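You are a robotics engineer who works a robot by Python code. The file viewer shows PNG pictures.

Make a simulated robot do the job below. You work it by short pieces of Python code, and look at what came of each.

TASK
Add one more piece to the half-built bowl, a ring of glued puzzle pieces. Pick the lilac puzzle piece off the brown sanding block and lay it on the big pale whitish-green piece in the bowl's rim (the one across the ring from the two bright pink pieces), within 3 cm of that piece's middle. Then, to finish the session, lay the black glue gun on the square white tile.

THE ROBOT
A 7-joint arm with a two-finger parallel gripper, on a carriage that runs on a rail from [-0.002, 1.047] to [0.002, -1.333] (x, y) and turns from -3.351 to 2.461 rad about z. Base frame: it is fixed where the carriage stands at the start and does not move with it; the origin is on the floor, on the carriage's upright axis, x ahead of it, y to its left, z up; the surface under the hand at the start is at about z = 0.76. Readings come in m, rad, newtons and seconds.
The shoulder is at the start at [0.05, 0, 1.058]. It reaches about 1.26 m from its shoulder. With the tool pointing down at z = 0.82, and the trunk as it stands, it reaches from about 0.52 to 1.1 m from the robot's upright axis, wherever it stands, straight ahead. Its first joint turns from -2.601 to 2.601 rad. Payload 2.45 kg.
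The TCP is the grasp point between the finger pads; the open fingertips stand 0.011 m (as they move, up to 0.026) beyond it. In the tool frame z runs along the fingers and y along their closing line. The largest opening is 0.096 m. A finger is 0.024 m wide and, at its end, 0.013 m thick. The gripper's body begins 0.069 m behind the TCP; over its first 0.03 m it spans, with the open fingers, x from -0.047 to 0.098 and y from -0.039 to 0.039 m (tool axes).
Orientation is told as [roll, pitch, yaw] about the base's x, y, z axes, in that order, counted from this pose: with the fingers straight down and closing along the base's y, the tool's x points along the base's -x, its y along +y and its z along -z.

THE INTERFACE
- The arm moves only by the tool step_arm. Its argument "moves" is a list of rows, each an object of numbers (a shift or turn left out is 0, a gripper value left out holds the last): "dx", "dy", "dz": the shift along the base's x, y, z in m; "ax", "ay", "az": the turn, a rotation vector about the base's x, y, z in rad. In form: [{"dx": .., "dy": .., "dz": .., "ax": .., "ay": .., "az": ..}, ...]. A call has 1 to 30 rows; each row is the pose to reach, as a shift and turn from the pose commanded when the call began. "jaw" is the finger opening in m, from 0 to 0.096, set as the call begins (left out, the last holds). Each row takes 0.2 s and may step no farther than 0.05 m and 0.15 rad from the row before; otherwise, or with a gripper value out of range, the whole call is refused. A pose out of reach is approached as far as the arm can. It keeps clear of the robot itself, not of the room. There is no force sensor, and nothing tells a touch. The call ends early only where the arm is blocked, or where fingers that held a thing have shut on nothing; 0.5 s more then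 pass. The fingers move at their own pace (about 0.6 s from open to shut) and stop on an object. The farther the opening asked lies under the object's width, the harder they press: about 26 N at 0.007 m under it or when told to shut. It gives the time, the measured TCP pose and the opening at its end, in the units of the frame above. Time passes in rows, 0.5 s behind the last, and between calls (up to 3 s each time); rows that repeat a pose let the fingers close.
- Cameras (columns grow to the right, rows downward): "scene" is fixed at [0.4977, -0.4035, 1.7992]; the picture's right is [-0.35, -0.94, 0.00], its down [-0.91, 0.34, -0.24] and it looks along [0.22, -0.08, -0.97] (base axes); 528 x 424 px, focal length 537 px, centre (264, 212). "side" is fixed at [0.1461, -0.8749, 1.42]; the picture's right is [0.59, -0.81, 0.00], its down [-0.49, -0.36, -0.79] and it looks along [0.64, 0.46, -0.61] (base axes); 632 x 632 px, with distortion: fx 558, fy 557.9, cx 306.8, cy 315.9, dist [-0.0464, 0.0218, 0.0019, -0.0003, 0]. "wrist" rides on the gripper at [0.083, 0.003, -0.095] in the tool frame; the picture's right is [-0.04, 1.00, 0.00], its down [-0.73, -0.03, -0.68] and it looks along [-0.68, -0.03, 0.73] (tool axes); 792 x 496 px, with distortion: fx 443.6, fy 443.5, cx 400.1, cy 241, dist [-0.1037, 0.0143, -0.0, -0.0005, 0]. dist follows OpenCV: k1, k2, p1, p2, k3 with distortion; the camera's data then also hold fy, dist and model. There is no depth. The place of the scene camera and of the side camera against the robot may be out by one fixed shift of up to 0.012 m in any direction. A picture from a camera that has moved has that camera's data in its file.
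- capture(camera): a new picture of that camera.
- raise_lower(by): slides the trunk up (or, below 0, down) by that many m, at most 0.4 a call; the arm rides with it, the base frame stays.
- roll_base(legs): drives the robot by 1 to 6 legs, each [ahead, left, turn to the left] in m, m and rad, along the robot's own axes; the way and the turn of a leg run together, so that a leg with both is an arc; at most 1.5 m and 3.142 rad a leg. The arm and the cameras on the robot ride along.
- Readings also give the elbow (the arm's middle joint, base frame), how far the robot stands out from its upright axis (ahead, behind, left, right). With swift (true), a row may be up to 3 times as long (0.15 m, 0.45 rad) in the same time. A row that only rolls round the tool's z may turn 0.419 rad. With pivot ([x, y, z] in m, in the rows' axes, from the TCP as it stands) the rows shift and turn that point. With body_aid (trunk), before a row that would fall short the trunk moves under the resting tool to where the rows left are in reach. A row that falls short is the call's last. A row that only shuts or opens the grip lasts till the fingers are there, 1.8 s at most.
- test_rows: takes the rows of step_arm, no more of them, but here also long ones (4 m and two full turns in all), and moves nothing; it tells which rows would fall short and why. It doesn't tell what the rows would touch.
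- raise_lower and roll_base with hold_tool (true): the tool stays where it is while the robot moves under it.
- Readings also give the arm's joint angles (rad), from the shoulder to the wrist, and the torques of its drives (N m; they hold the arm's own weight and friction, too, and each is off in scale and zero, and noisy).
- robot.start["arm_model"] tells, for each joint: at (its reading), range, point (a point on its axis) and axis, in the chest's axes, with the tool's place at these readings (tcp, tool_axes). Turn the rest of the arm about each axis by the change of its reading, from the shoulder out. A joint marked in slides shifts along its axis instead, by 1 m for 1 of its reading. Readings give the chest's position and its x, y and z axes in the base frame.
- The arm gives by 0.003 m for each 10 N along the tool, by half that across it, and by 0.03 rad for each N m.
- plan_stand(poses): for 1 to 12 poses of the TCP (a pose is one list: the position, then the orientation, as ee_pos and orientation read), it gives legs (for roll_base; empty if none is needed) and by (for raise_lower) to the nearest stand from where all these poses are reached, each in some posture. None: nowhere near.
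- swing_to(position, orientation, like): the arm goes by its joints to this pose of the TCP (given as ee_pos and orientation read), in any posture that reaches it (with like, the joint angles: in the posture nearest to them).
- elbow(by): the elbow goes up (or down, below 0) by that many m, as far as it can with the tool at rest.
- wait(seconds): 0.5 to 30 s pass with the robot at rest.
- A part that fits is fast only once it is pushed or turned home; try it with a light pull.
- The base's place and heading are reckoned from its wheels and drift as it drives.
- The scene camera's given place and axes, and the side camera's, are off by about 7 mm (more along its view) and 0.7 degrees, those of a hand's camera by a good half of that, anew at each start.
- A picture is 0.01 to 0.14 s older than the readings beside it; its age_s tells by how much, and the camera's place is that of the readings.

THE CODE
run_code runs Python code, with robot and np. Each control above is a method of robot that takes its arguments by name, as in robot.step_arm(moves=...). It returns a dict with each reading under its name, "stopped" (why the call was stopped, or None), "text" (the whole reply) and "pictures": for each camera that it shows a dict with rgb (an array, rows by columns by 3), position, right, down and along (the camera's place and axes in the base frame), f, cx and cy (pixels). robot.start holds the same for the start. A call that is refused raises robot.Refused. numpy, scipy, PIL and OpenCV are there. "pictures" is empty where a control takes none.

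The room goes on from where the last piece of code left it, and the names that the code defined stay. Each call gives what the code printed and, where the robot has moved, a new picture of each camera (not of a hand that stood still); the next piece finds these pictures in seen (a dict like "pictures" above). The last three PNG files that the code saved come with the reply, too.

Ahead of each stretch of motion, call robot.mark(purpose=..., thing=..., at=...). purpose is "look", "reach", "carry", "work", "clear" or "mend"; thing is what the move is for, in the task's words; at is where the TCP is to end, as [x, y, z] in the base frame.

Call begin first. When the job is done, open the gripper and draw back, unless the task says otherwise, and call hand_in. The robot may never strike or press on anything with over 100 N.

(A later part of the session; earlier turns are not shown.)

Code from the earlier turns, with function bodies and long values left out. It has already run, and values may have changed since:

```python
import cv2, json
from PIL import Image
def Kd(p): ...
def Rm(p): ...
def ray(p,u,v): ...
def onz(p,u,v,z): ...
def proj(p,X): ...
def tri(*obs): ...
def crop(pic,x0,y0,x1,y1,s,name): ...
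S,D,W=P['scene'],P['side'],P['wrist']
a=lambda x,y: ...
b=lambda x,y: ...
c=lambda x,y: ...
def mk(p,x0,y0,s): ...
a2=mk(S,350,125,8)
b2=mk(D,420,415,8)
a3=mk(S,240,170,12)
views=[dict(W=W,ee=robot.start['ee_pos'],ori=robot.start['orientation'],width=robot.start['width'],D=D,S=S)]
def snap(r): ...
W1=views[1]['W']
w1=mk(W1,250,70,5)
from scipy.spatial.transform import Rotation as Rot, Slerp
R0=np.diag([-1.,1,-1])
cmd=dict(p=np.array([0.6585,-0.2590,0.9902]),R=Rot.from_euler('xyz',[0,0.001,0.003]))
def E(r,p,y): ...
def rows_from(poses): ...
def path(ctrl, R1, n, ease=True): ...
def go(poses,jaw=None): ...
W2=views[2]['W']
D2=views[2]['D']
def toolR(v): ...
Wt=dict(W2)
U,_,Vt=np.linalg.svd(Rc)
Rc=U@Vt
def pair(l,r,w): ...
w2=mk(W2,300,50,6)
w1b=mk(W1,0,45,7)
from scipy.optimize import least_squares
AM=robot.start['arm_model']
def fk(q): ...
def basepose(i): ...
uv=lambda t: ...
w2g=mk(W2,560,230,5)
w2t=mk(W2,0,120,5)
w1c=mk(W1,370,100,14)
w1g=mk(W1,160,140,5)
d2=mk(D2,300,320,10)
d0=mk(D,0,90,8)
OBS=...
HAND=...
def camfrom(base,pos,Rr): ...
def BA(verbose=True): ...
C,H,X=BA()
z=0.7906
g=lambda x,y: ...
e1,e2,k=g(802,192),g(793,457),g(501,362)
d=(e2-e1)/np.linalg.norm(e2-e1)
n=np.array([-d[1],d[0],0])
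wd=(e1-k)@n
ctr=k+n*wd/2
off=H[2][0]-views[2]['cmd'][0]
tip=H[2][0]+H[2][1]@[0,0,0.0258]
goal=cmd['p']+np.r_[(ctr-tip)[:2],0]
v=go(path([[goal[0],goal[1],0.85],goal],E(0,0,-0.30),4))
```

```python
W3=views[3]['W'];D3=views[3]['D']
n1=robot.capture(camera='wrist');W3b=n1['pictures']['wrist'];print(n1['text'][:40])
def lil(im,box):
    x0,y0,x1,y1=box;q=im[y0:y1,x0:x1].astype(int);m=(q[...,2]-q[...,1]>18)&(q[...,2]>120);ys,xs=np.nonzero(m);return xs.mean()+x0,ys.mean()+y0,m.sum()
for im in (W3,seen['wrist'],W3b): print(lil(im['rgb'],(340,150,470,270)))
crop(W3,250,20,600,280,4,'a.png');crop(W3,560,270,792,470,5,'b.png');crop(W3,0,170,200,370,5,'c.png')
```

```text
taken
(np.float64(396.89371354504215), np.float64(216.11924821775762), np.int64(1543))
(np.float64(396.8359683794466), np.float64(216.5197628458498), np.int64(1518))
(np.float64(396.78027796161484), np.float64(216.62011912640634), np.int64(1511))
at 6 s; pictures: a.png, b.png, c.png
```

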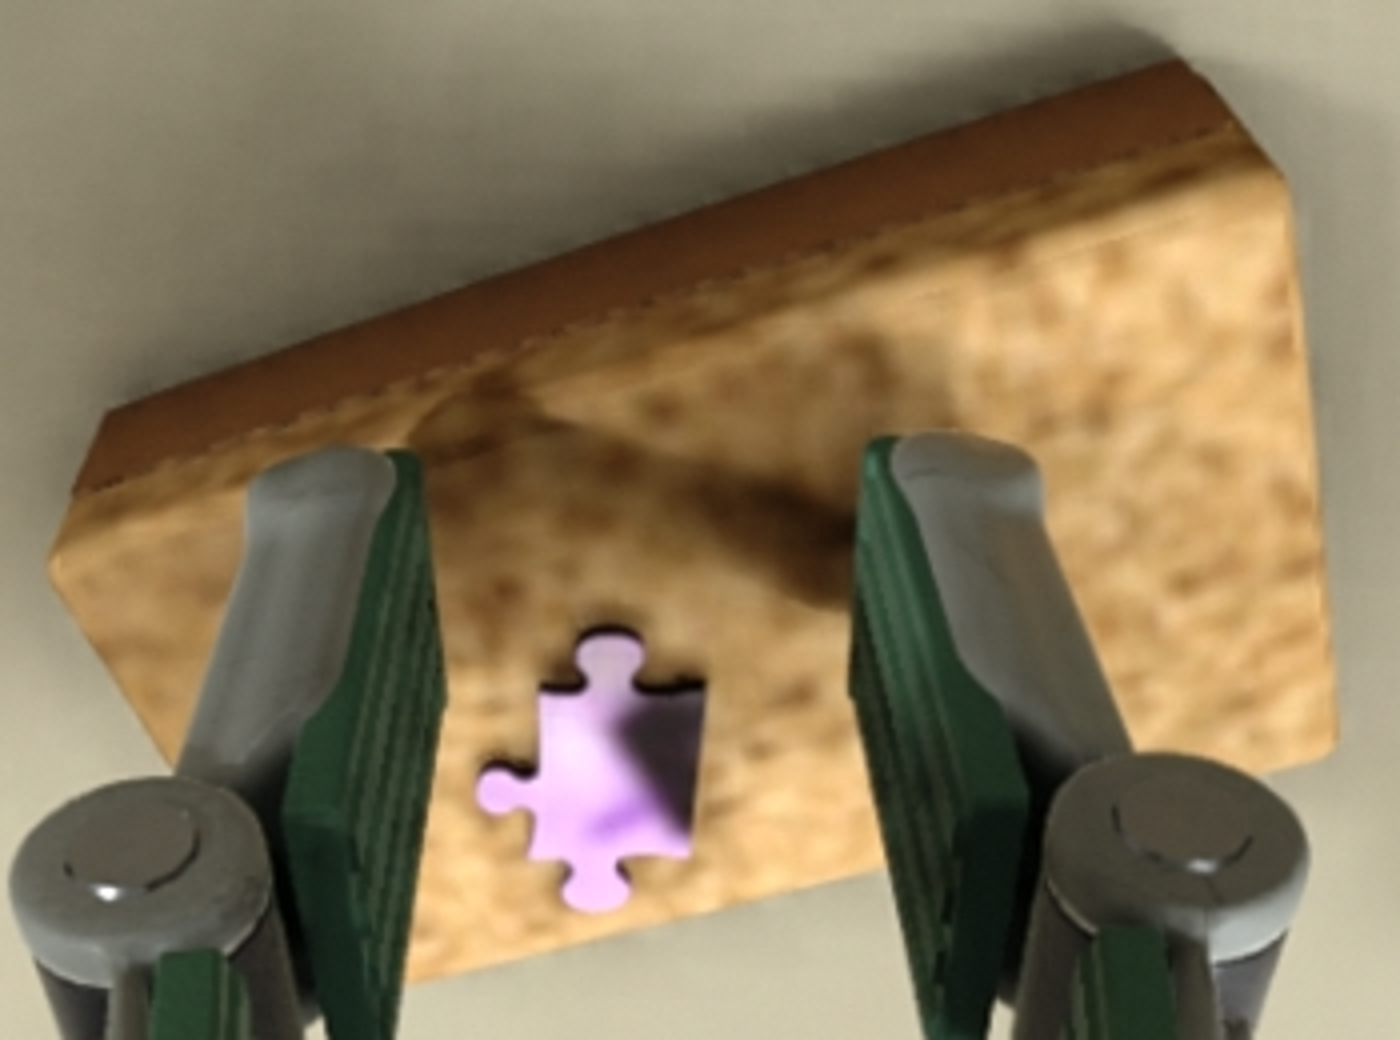

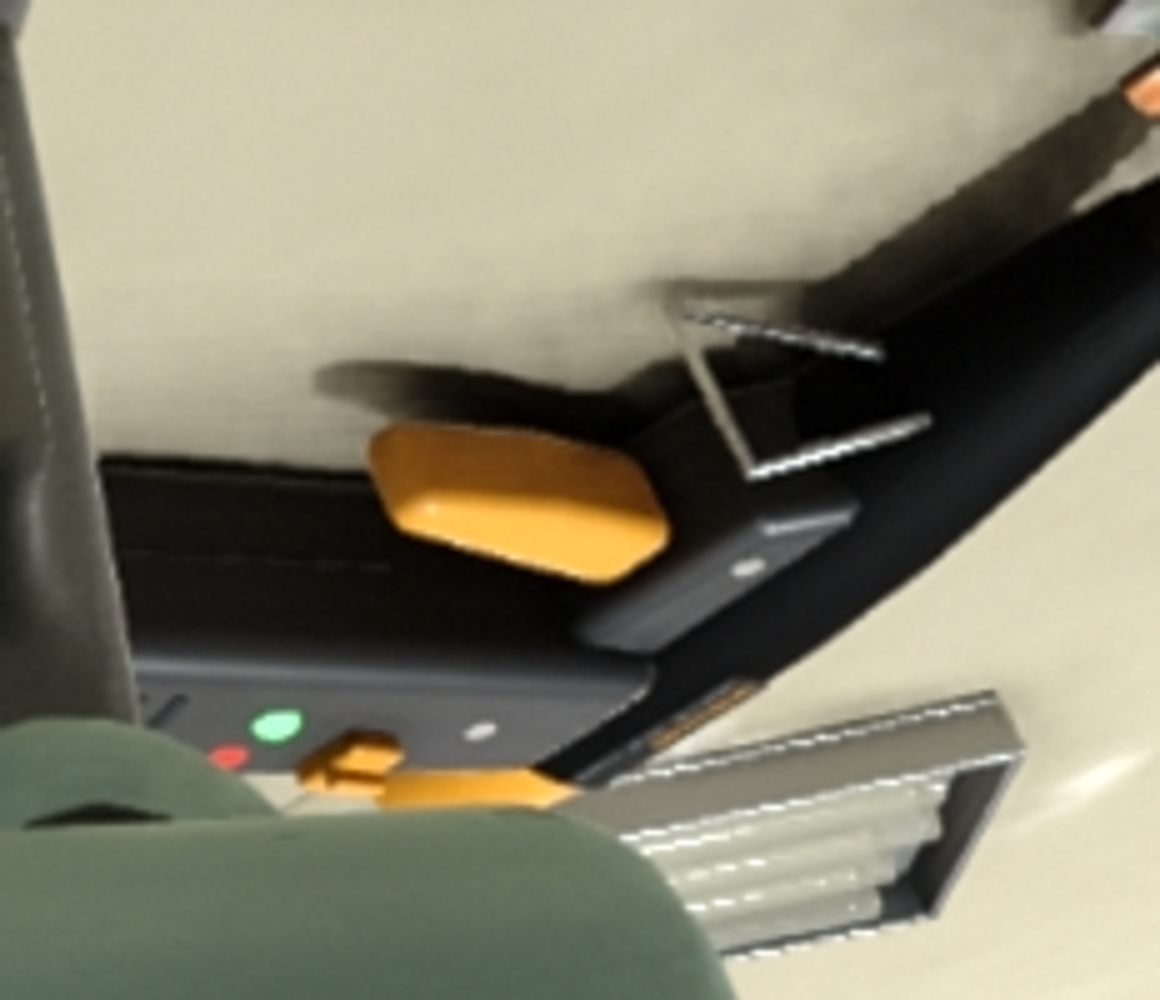

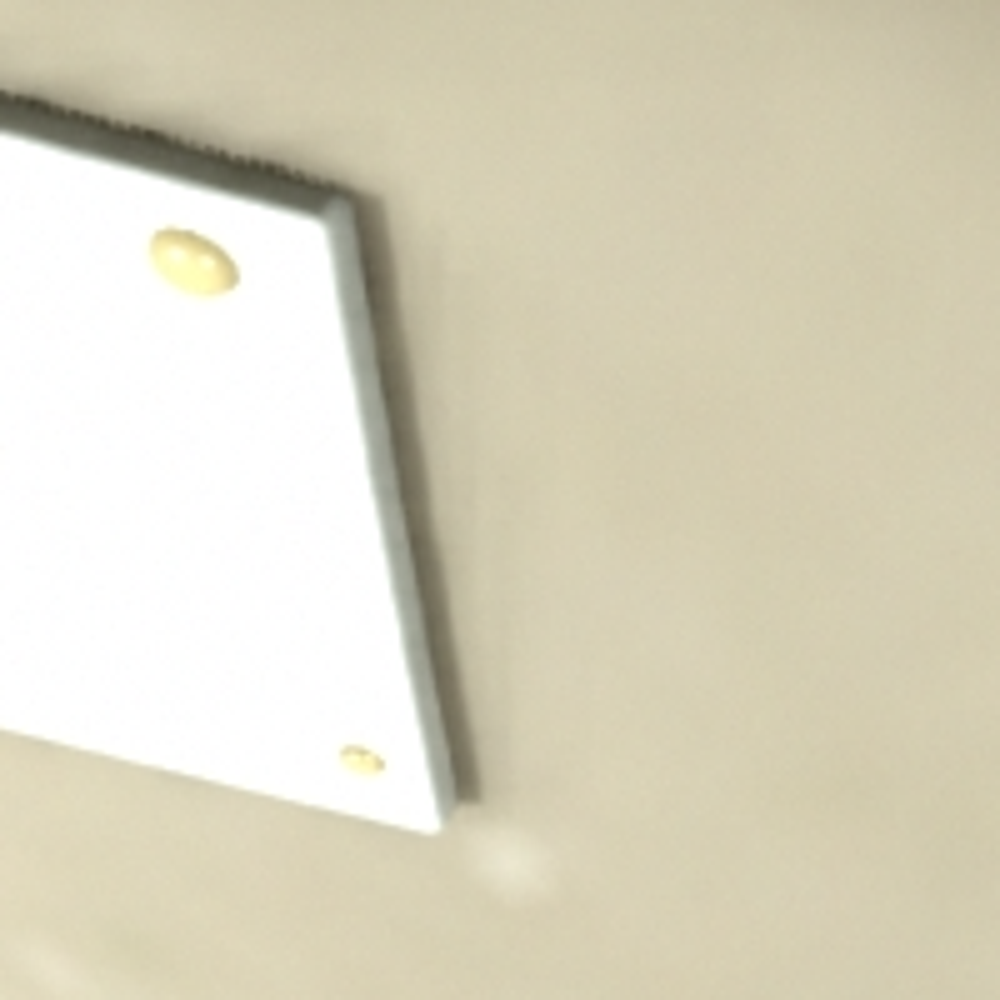

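```python
w3=mk(W3,300,80,6);w3g=mk(W3,560,270,5);w3t=mk(W3,0,170,5);d3=mk(D3,300,320,10)
OBS['drop1'][3]=w3t(194,262);OBS['drop2'][3]=w3t(362,759);OBS['t0'][3]=w3t(443,835);OBS['t3'][3]=w3t(326,221)
OBS['green'][3]=w3g(277,725);OBS['redled'][3]=w3g(228,757);OBS['screw1'][3]=w3g(480,732);OBS['screw2'][3]=w3g(747,568)
HAND+=[(3,'D',uv(d3(306,549)),(0.0115,0.01685,0.025)),(3,'D',uv(d3(415,482)),(-0.0115,0.01685,0.025))]
C,H,X=BA()
for z in (0.7886,0.7906,0.7926):
    g=lambda x,y:onz(C[3],*w3(x,y)[1:],z)
    e1,e2,k=g(759,675),g(737,924),g(414,826)
    d=(e2-e1)/np.linalg.norm(e2-e1);n=np.array([-d[1],d[0],0]);wd=(e1-k)@n
    ctr=k+n*wd/2
    print(z,np.arctan2(d[1],d[0]),wd,ctr,np.linalg.norm(g(615,625)-g(594,978)),np.linalg.norm(X['nearknob']-X['farknob']))
print(H[3][0],H[3][0]+H[3][1]@[0,0,0.0258])
print(tri((C[3],*w3(594,978)[1:]),(C['D'],*d3(642,522)[1:])))
```

```text
[[-0.0038 -0.0038 -0.0002 -0.0013 -0.0049 -0.0064]
 [-0.005  -0.0073  0.0025 -0.0023  0.0028 -0.0125]
 [ 0.0005  0.0002 -0.0023  0.0034  0.0002 -0.0034]
 [ 0.0003 -0.0005 -0.0001 -0.0006  0.0003  0.0016]
 [ 0.      0.0002 -0.0001  0.0002  0.0001 -0.0003]
 [ 0.0017 -0.0011  0.0001 -0.0003 -0.0006 -0.0002]
 [-0.0019  0.0008  0.      0.0003  0.0002  0.0002]]
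[[-0.2, -0.4], [0.5, -0.8], [-0.3, -1.2], [0.0, -1.0], [0.0, 1.7], [-0.1, 1.8], [0.3, 0.2], [-0.2, 0.0], [0.0, -0.1], [-0.3, -0.0], [0.3, -0.4], [0.1, 0.2], [-0.2, -0.2], [-0.1, 0.5]]
nearknob [ 0.6873 -0.5369  0.7901] {'S': [0.0, 0.0], 'D': [-0.1, -0.1], 1: [0.1, -0.2], 2: [-0.0, 0.1]}
sideknob [ 0.6995 -0.5513  0.79  ] {'S': [0.1, 0.4], 'D': [-0.1, -0.1], 1: [0.1, -0.0], 2: [-0.1, 0.1]}
farknob [ 0.7146 -0.5457  0.7903] {'S': [0.1, -0.2], 'D': [-0.0, 0.2], 1: [-0.1, 0.3], 2: [0.1, -0.2]}
c1 [ 0.7126 -0.5355  0.79  ] {1: [-0.0, 0.5], 2: [-0.1, -0.3]}
c2 [ 0.6895 -0.5441  0.79  ] {1: [-0.0, -0.3], 2: [0.0, 0.2]}
c3 [ 0.7081 -0.5506  0.7907] {1: [0.0, -0.0], 2: [0.0, 0.0]}
drop1 [ 0.6931 -0.731   0.7643] {'S': [0.0, 0.0], 'D': [0.0, -0.1], 2: [-0.0, 0.2], 3: [-0.0, -0.2]}
drop2 [ 0.7614 -0.7814  0.7643] {'S': [-0.0, 0.1], 'D': [0.0, 0.0], 2: [0.0, 0.0], 3: [-0.0, 0.0]}
drop3 [ 0.6399 -0.7968  0.7638] {'S': [-0.0, 0.0], 'D': [0.0, -0.0]}
t0 [ 0.7778 -0.7851  0.7636] {'S': [-0.1, 0.1], 'D': [0.1, -0.2], 2: [0.1, 0.2], 3: [-0.2, -0.2]}
t1 [ 0.7057 -0.8679  0.7646] {'S': [0.1, -0.2], 'D': [-0.1, 0.0]}
t2 [ 0.623  -0.7978  0.7612] {'S': [-0.1, 0.1], 'D': [0.1, -0.0]}
t3 [ 0.6948 -0.7147  0.763 ] {'S': [0.0, -0.1], 'D': [-0.1, 0.2], 2: [0.1, -0.1], 3: [-0.1, 0.1]}
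green [ 0.9386 -0.4751  0.7907] {'S': [0.1, -0.1], 'D': [-0.1, -0.0], 2: [-0.0, 0.1], 3: [0.0, -0.1]}
redled [ 0.9474 -0.4814  0.7903] {'S': [-0.1, -0.0], 'D': [-0.2, -0.3], 2: [-0.2, -0.0], 3: [0.1, -0.0]}
screw1 [ 0.9544 -0.4469  0.7906] {'S': [0.1, 0.0], 'D': [0.2, 0.0], 0: [0.0, -0.3], 1: [-0.0, 0.2], 2: [0.0, 0.1], 3: [0.1, -0.1]}
screw2 [ 0.9305 -0.4123  0.7858] {'S': [0.1, 0.0], 'D': [0.2, 0.2], 0: [-0.1, -0.2], 1: [0.3, -0.0], 2: [-0.2, 0.2], 3: [0.2, 0.0]}
screw3 [ 0.9225 -0.5211  0.7892] {'S': [0.0, -0.1], 'D': [-0.1, 0.0]}
tgA [ 0.7363 -0.2754  0.7757] {0: [-0.0, -0.0], 1: [0.0, 0.0]}
tgB [ 0.7418 -0.2509  0.7746] {'S': [0.1, -0.3], 0: [-0.0, 0.3], 1: [0.1, -0.3]}
tgK [ 0.7621 -0.2719  0.7752] {0: [0.0, 0.3], 1: [-0.0, -0.3]}
tgY [ 0.7487 -0.2702  0.7761] {'S': [0.1, -0.4], 0: [-0.1, -0.9], 1: [0.2, 0.6]}
tgH [ 0.7519 -0.2583  0.7758] {0: [0.0, 0.2], 1: [-0.0, -0.2]}
pink [ 0.8487 -0.3079  0.7782] {'S': [-0.6, 0.8], 'D': [0.1, -0.5], 0: [0.4, 0.7], 1: [-0.8, -0.7]}
red [ 0.8309 -0.24    0.7788] {'S': [-0.8, 0.4], 'D': [-0.4, 0.4], 0: [0.1, 0.4], 1: [-0.6, -0.1]}
yel [ 0.8366 -0.289   0.7746] {'S': [0.6, 0.1], 'D': [0.3, 0.1], 0: [-0.1, -0.1], 1: [0.4, 0.2]}
l1 [ 0.7703 -0.0252  0.7606] {'S': [-0.1, 0.1], 0: [-0.0, -0.5], 1: [-0.1, 0.5]}
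l2 [ 0.6985 -0.1903  0.7612] {'S': [0.2, -0.6], 'D': [0.3, -0.0], 0: [-0.1, -0.1], 1: [0.3, -0.1]}
0.7886 -0.3644336268010404 0.02123147071010321 [ 0.73023543 -0.55738564  0.7886    ] 0.02914846812023225 0.028691193233762406
0.7906 -0.3644336268010401 0.020906530071968563 [ 0.72865079 -0.5568195   0.7906    ] 0.028702360454825677 0.028691193233762406
0.7926 -0.36443362680103786 0.02058158943383394 [ 0.72706614 -0.55625337  0.7926    ] 0.028256252789418936 0.028691193233762406
[ 0.70263082 -0.54273455  0.82403862] [ 0.7026448  -0.54267725  0.79823869]
(array([ 0.7408, -0.5601,  0.7909]), [0.0, 0.0])
at 6 s; pictures: none, as the robot has not moved
```

```python
goal=cmd['p']+np.array([0.0257,-0.0140,-0.0093])
robot.mark(purpose='reach',thing='lilac puzzle piece',at=goal.tolist())
v=go(path([[goal[0],goal[1],cmd['p'][2]],goal],E(-0.002,0,-0.362),4))
crop(v['W'],300,80,530,250,6,'a.png');crop(v['D'],300,320,400,420,10,'b.png')
```

```text
t: 7.3
ee_pos: [0.727, -0.5574, 0.8161]
orientation: [0.001, 0.001, -0.36]
width: 0.0337
joint angles: [0.367, 1.536, 0.133, 0.133, 0.002, -1.536, -0.002]
joint torques: [-1.05, 19.34, -0.84, 0.5, -0.06, 0.2, 0.08]
elbow: [0.6355, -0.5226, 1.0325]
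joints allow a turn about the tool's z of: [2.967, -2.967]
trunk travel left (down, up): [-0.563, 0.147]
robot x, y, heading: [0.0031, -0.3031, 0.003]
stands out: [0.776, 0.267, 1.559, 1.242]
chest position: [0.0001, -0.3025, 1.0585]
chest axes: [[1.0, 0.0033, 0.0002], [-0.0033, 1.0, -0.0001], [-0.0002, 0.0001, 1.0]]
stopped None cmd [ 0.728  -0.5574  0.8137] [-0.002  0.    -0.362]
at 7 s; pictures: scene, wrist, side, a.png, b.png
```

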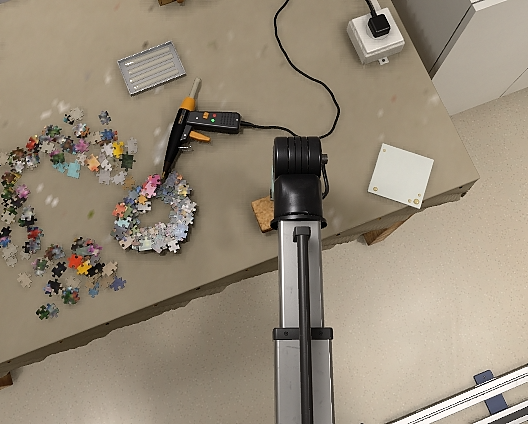

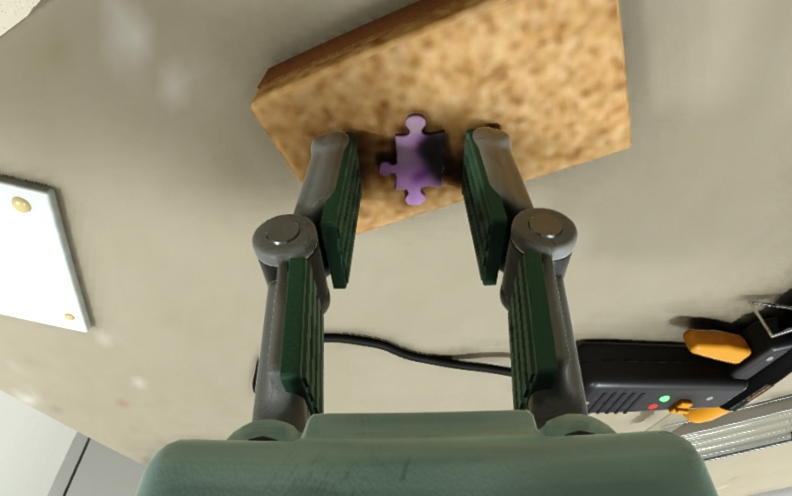

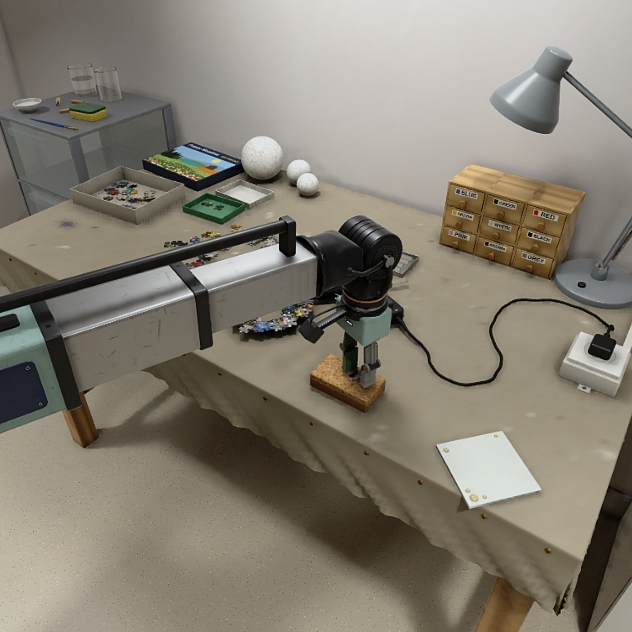

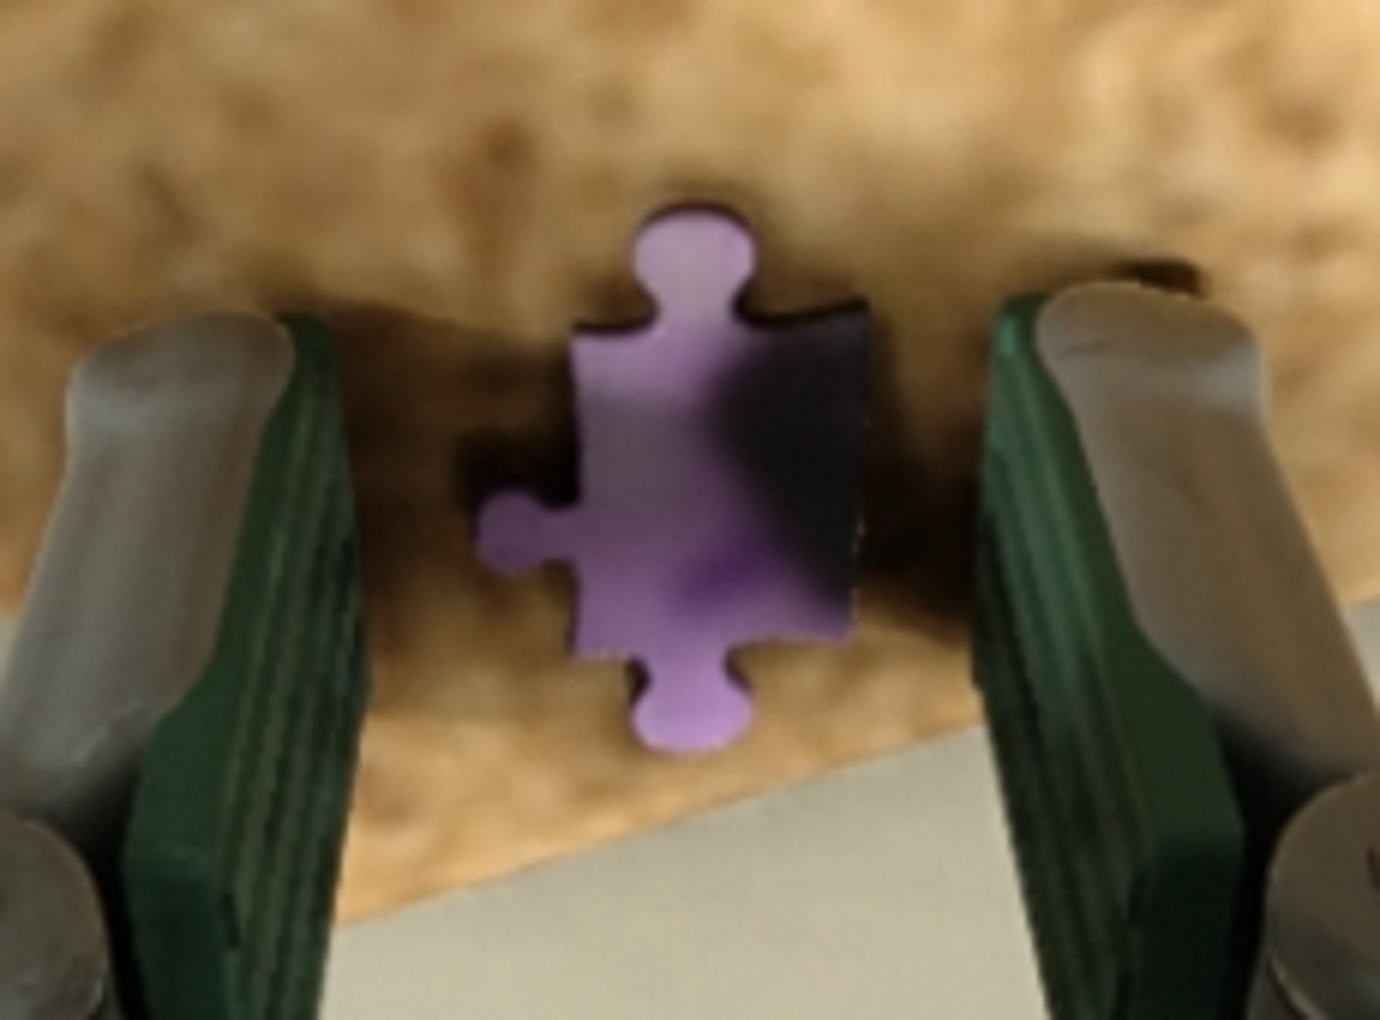

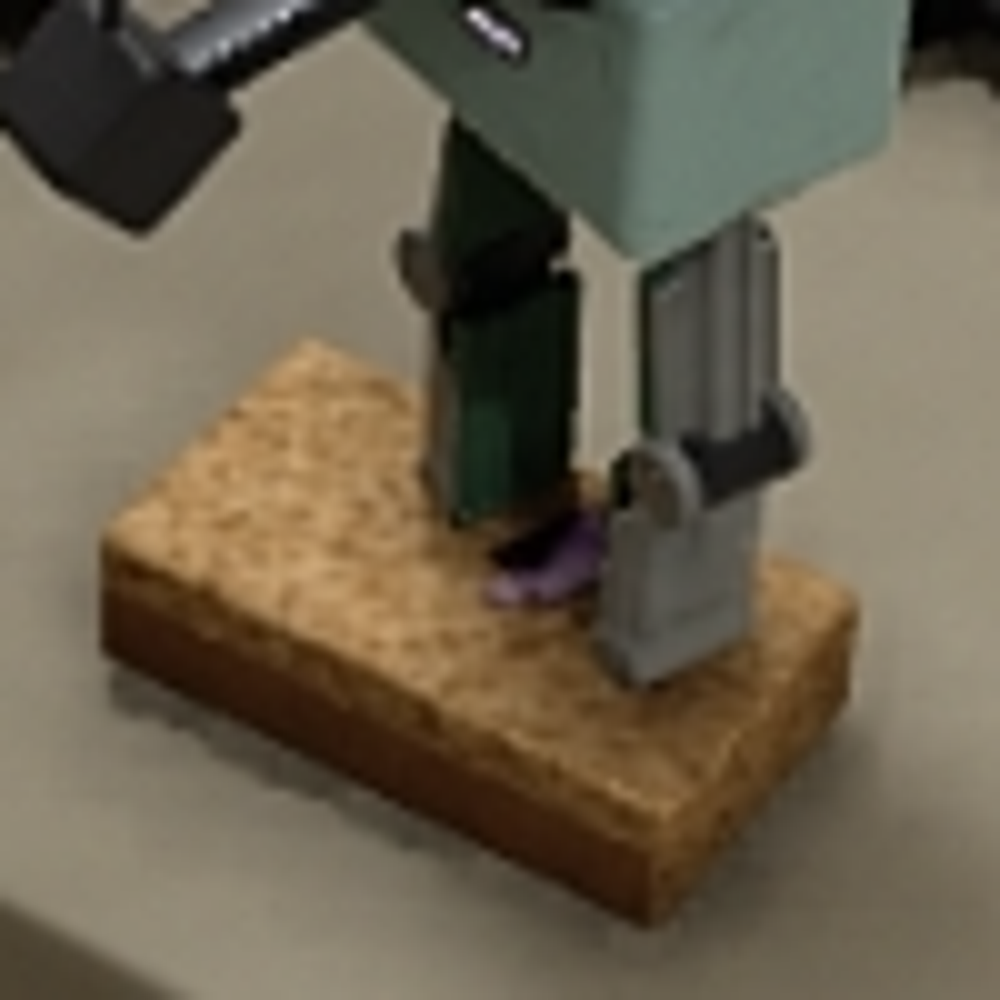

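```python
W4=views[4]['W'];w4=mk(W4,300,80,6)
print(basepose(3)[0],basepose(4)[0])
OBS['nk2']={3:w3(615,625),4:w4(694,258)};OBS['fk2']={3:w3(594,978),4:w4(692,712),'D':d3(642,522)};OBS['sk2']={3:w3(447,826),4:w4(515,533)}
OBS['c1b']={3:w3(737,924),4:w4(853,637)};OBS['c2b']={3:w3(508,682),4:w4(571,340)};OBS['c3b']={3:w3(492,931),4:w4(570,660)}
Ct=C['T']
for z in (0.023,0.024,0.025,0.026,0.027):
    g=lambda x,y:onz(Ct,*w4(x,y)[1:],z)
    print(z,np.linalg.norm(g(694,258)-g(692,712)),np.linalg.norm(g(853,637)-g(571,340)),g(476,535).round(4),g(868,315).round(4),g(853,637).round(4))
g=lambda x,y:onz(C[3],*w3(x,y)[1:],0.7906);print(np.linalg.norm(g(737,924)-g(508,682)),np.linalg.norm(X['c1']-X['c2']))
C,H,X=BA(False)
for n in ('nk2','fk2','sk2','c1b','c2b','c3b'): print(n,X[n].round(4),(H[4][1].T@(X[n]-H[4][0])).round(4))
print(H[4][0])
```

```text
[ 0.70456948 -0.54356912  0.82400937] [ 0.72880833 -0.55801899  0.81605573]
0.023 0.02802600101492671 0.023817139969710615 [ 0.0003 -0.0101  0.023 ] [0.0127 0.0102 0.023 ] [-0.007  0.01   0.023]
0.024 0.028263043974580772 0.02401858452635312 [-0.0004 -0.0102  0.024 ] [0.0122 0.0103 0.024 ] [-0.0077  0.0101  0.024 ]
0.025 0.0285000869342348 0.024220029082995635 [-0.001  -0.0103  0.025 ] [0.0116 0.0104 0.025 ] [-0.0085  0.0102  0.025 ]
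0.026 0.028737129893888835 0.02442147363963814 [-0.0017 -0.0104  0.026 ] [0.011  0.0105 0.026 ] [-0.0092  0.0103  0.026 ]
0.027 0.028974172853542868 0.024622918196280666 [-0.0024 -0.0105  0.027 ] [0.0105 0.0106 0.027 ] [-0.0099  0.0104  0.027 ]
0.024409691893099092 0.024609581904255162
nk2 [ 0.7159 -0.5506  0.7891] [0.0141 0.0017 0.0268]
fk2 [ 0.7416 -0.5608  0.7907] [-0.0135  0.0012  0.0252]
sk2 [ 0.7287 -0.5663  0.7873] [-0.0034 -0.0085  0.0285]
c1b [ 0.7414 -0.5508  0.7891] [-0.0098  0.0104  0.0267]
c2b [ 0.718  -0.5582  0.7889] [ 0.0095 -0.0047  0.027 ]
c3b [ 0.7366 -0.5662  0.7892] [-0.0108 -0.0057  0.0266]
[ 0.72854336 -0.55718242  0.81586035]
at 7 s; pictures: none, as the robot has not moved
```

```python
goal=cmd['p']+np.array([0,0,-0.0024])
robot.mark(purpose='reach',thing='lilac puzzle piece',at=goal.tolist())
v=go([(goal,cmd['R'])])
print(basepose(len(views)-1)[0])
crop(v['W'],300,80,530,250,6,'a.png')
dz=basepose(4)[0][2]-basepose(len(views)-1)[0][2]
print(dz)
if dz>0.0017:
    v=go([(goal,cmd['R'])],jaw=0.016)
    crop(v['W'],300,80,530,250,6,'b.png')
```

```text
t: 7.9
ee_pos: [0.7269, -0.5574, 0.816]
orientation: [-0.001, -0.003, -0.359]
width: 0.0338
joint angles: [0.365, 1.534, 0.133, 0.133, 0.0, -1.534, -0.002]
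joint torques: [-1.26, 14.54, -1.41, 0.05, -0.09, 0.06, 0.15]
elbow: [0.6352, -0.5235, 1.0372]
joints allow a turn about the tool's z of: [2.967, -2.967]
trunk travel left (down, up): [-0.563, 0.147]
robot x, y, heading: [0.0031, -0.3031, 0.003]
stands out: [0.776, 0.267, 1.559, 1.242]
chest position: [-0.0003, -0.3024, 1.0586]
chest axes: [[1.0, 0.0033, 0.0006], [-0.0033, 1.0, -0.0002], [-0.0006, 0.0002, 1.0]]
stopped None cmd [ 0.728  -0.5574  0.8113] [-0.002  0.    -0.362]
[ 0.72912037 -0.55704834  0.81460436]
0.0014513698304504663
at 8 s; pictures: scene, wrist, side, a.png
```

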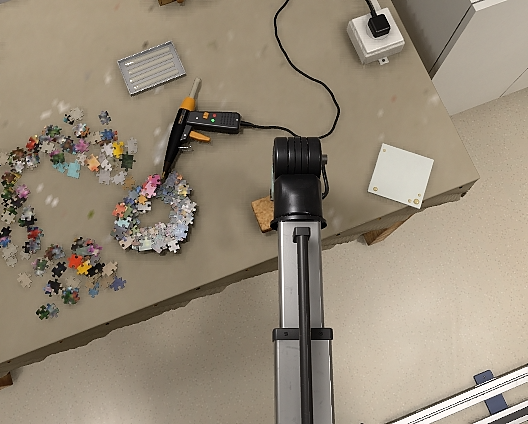

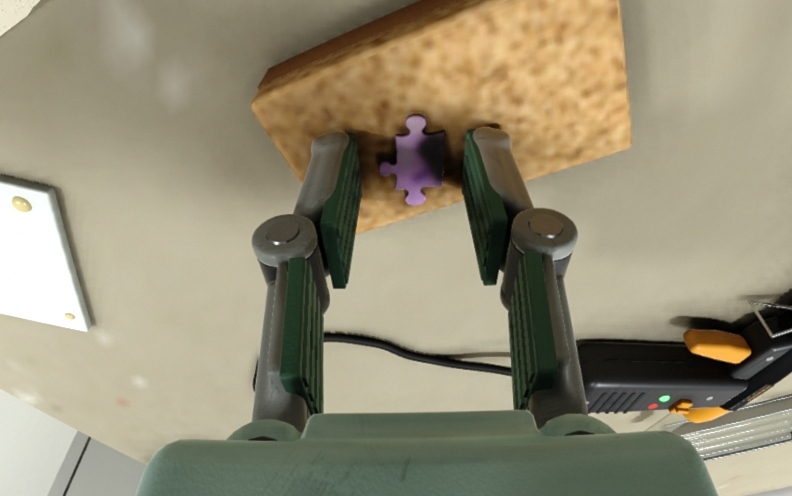

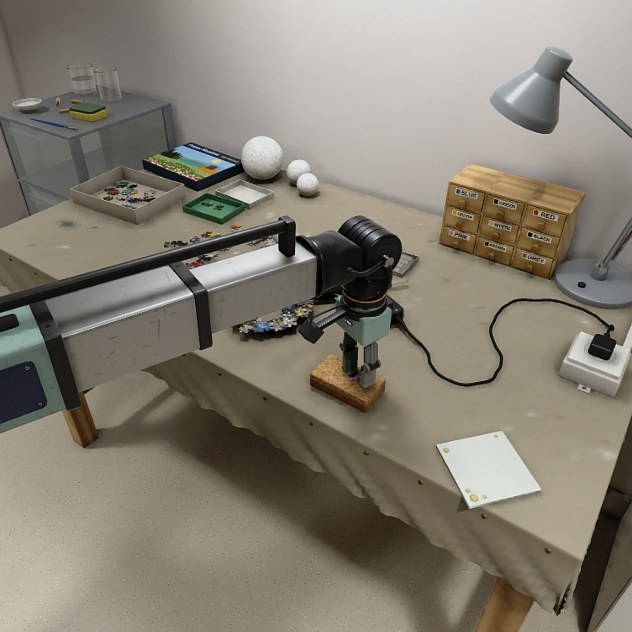

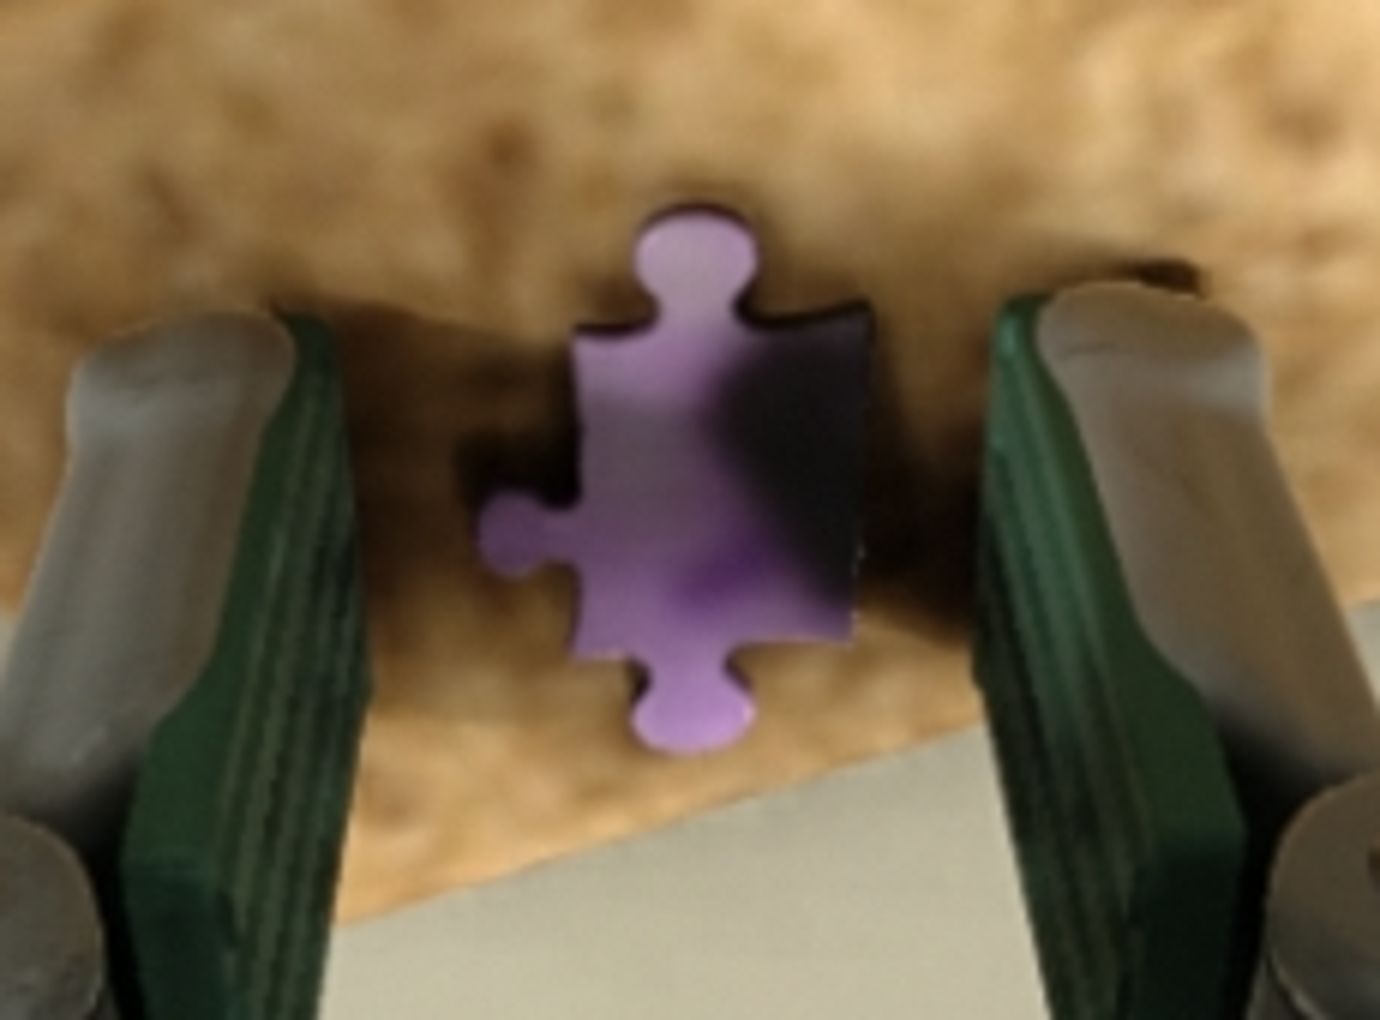

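```python
goal=cmd['p'].copy();goal[2]=0.8147
robot.mark(purpose='reach',thing='lilac puzzle piece',at=goal.tolist())
v=go([(goal,cmd['R'])])
v=go([(goal,cmd['R'])],jaw=0.016)
crop(v['W'],300,80,530,250,6,'a.png')
```

```text
t: 8.4
ee_pos: [0.727, -0.5573, 0.816]
orientation: [-0.001, -0.001, -0.359]
width: 0.0337
joint angles: [0.365, 1.536, 0.133, 0.133, 0.0, -1.536, -0.002]
joint torques: [-0.85, 20.06, -1.04, 0.17, 0.02, -0.05, 0.07]
elbow: [0.6343, -0.5227, 1.035]
joints allow a turn about the tool's z of: [2.967, -2.967]
trunk travel left (down, up): [-0.563, 0.147]
robot x, y, heading: [0.0031, -0.3031, 0.003]
stands out: [0.776, 0.267, 1.559, 1.242]
chest position: [0.0002, -0.3025, 1.0583]
chest axes: [[1.0, 0.0033, 0.0001], [-0.0033, 1.0, 0.0], [-0.0001, 0.0, 1.0]]
stopped None cmd [ 0.728  -0.5574  0.8147] [-0.002  0.    -0.362]
t: 9.2
ee_pos: [0.7275, -0.5575, 0.8177]
orientation: [-0.001, -0.001, -0.359]
width: 0.0158
joint angles: [0.365, 1.538, 0.133, 0.133, 0.0, -1.538, -0.002]
joint torques: [-1.11, 17.44, -0.94, 0.47, 0.12, 0.02, 0.03]
elbow: [0.6353, -0.5213, 1.0369]
joints allow a turn about the tool's z of: [2.967, -2.967]
trunk travel left (down, up): [-0.563, 0.147]
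robot x, y, heading: [0.0031, -0.3031, 0.003]
stands out: [0.776, 0.267, 1.559, 1.242]
chest position: [-0.0, -0.3025, 1.0585]
chest axes: [[1.0, 0.0033, 0.0003], [-0.0033, 1.0, -0.0001], [-0.0003, 0.0001, 1.0]]
stopped None cmd [ 0.728  -0.5574  0.8147] [-0.002  0.    -0.362]
at 9 s; pictures: scene, wrist, side, a.png
```

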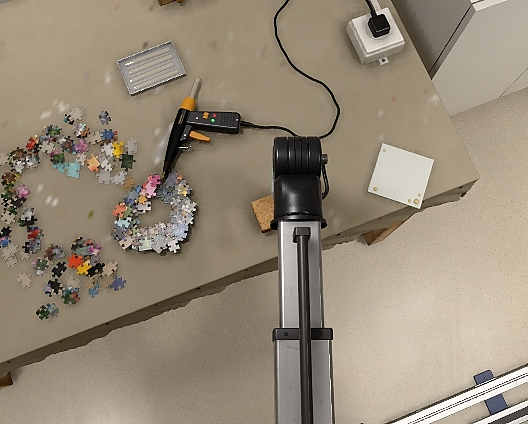

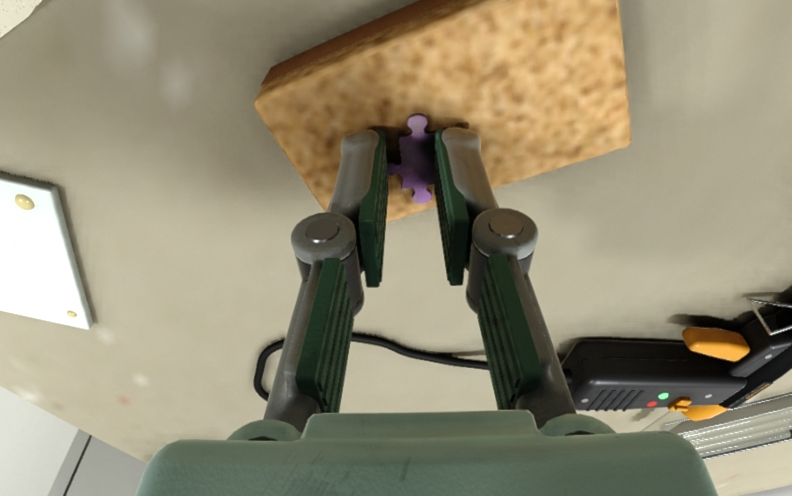

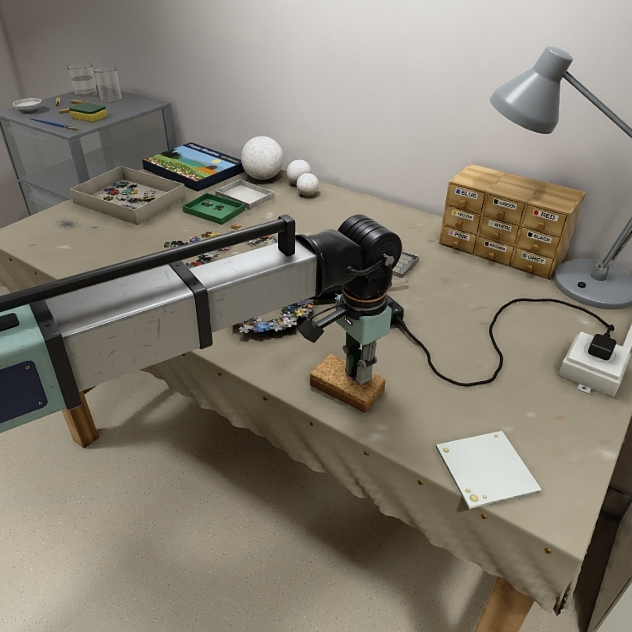

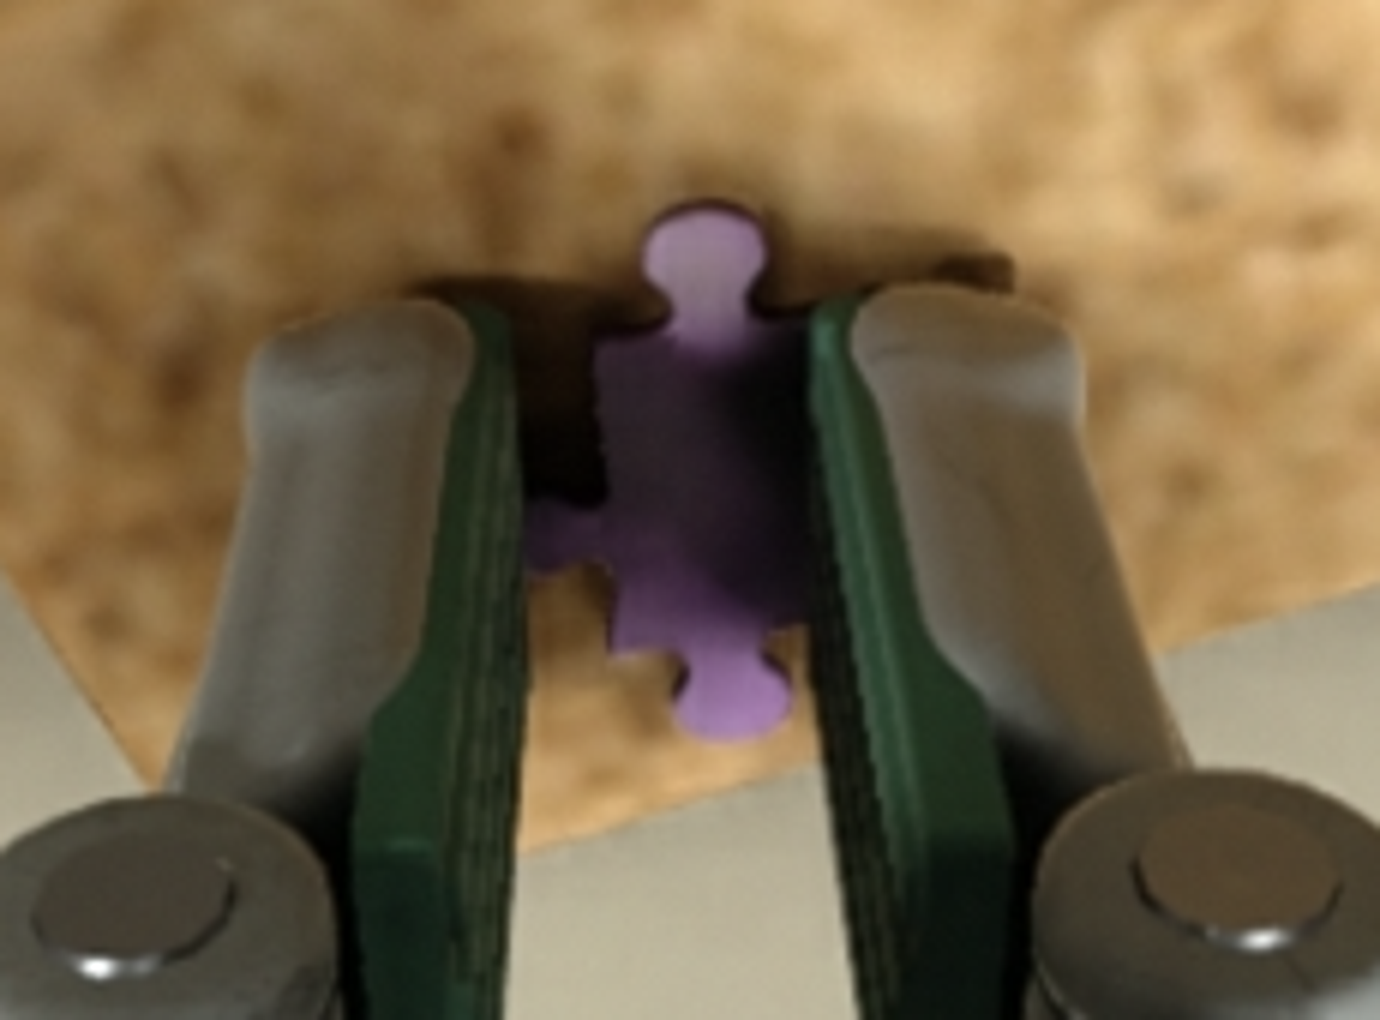

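```python
def gam(im,g=0.55): return (255*(im/255.)**g).astype(np.uint8)
def cropg(pic,x0,y0,x1,y1,s,g=0.55): return cv2.resize(gam(pic['rgb'][y0:y1,x0:x1],g),None,fx=s,fy=s,interpolation=cv2.INTER_CUBIC)
W6=views[6]['W'];W7=robot.capture(camera='wrist')['pictures']['wrist'];D7=robot.capture(camera='side')['pictures']['side']
Image.fromarray(np.vstack([cropg(W6,300,105,525,215,6),cropg(W7,300,105,525,215,6)])).save('a.png')
Image.fromarray(np.hstack([cropg(views[6]['D'],330,345,385,400,13),cropg(D7,330,345,385,400,13)])).save('b.png')
# hand motion relative to block from its texture
def rel(Wa,Wb,z=0.0275):
    ga,gb=[cv2.cvtColor(w['rgb'],cv2.COLOR_RGB2GRAY) for w in (Wa,Wb)]
    m=np.zeros_like(ga);cv2.fillPoly(m,[np.array([[268,108],[490,8],[605,8],[618,140],[535,160],[520,108],[300,112],[290,140]])],255)
    p=cv2.goodFeaturesToTrack(ga,300,0.01,5,mask=m)
    hp=lambda g:np.clip(128+3*(cv2.GaussianBlur(g.astype(np.float32),(0,0),1)-cv2.GaussianBlur(g.astype(np.float32),(0,0),6)),0,255).astype(np.uint8)
    q,st,_=cv2.calcOpticalFlowPyrLK(hp(ga),hp(gb),p,None,winSize=(15,15),maxLevel=2)
    p=p[st[:,0]==1,0];q=q[st[:,0]==1,0];Xs=np.array([onz(C['T'],*u,z) for u in p])
    s=least_squares(lambda t:(proj(C['T'],Xs+t)-q).ravel(),np.zeros(3),loss='soft_l1',f_scale=0.2,x_scale=.001)
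    return s.x.round(5),len(p),np.median(abs(s.fun))
print(rel(W4,views[5]['W']),rel(W4,W6),rel(W6,W7))
Image.fromarray(np.vstack([cropg(W6,245,195,585,295,4,0.8),cropg(W7,245,195,585,295,4,0.8)])).save('c.png')
```

```text
(array([ 0.0e+00,  8.0e-05, -1.7e-04]), 300, np.float64(0.045270526895819785)) (array([ 1.0e-05,  2.0e-05, -1.3e-04]), 300, np.float64(0.04776877417010894)) (array([-0.00015,  0.0005 ,  0.00166]), 300, np.float64(0.12486668788569943))
at 9 s; pictures: a.png, b.png, c.png
```

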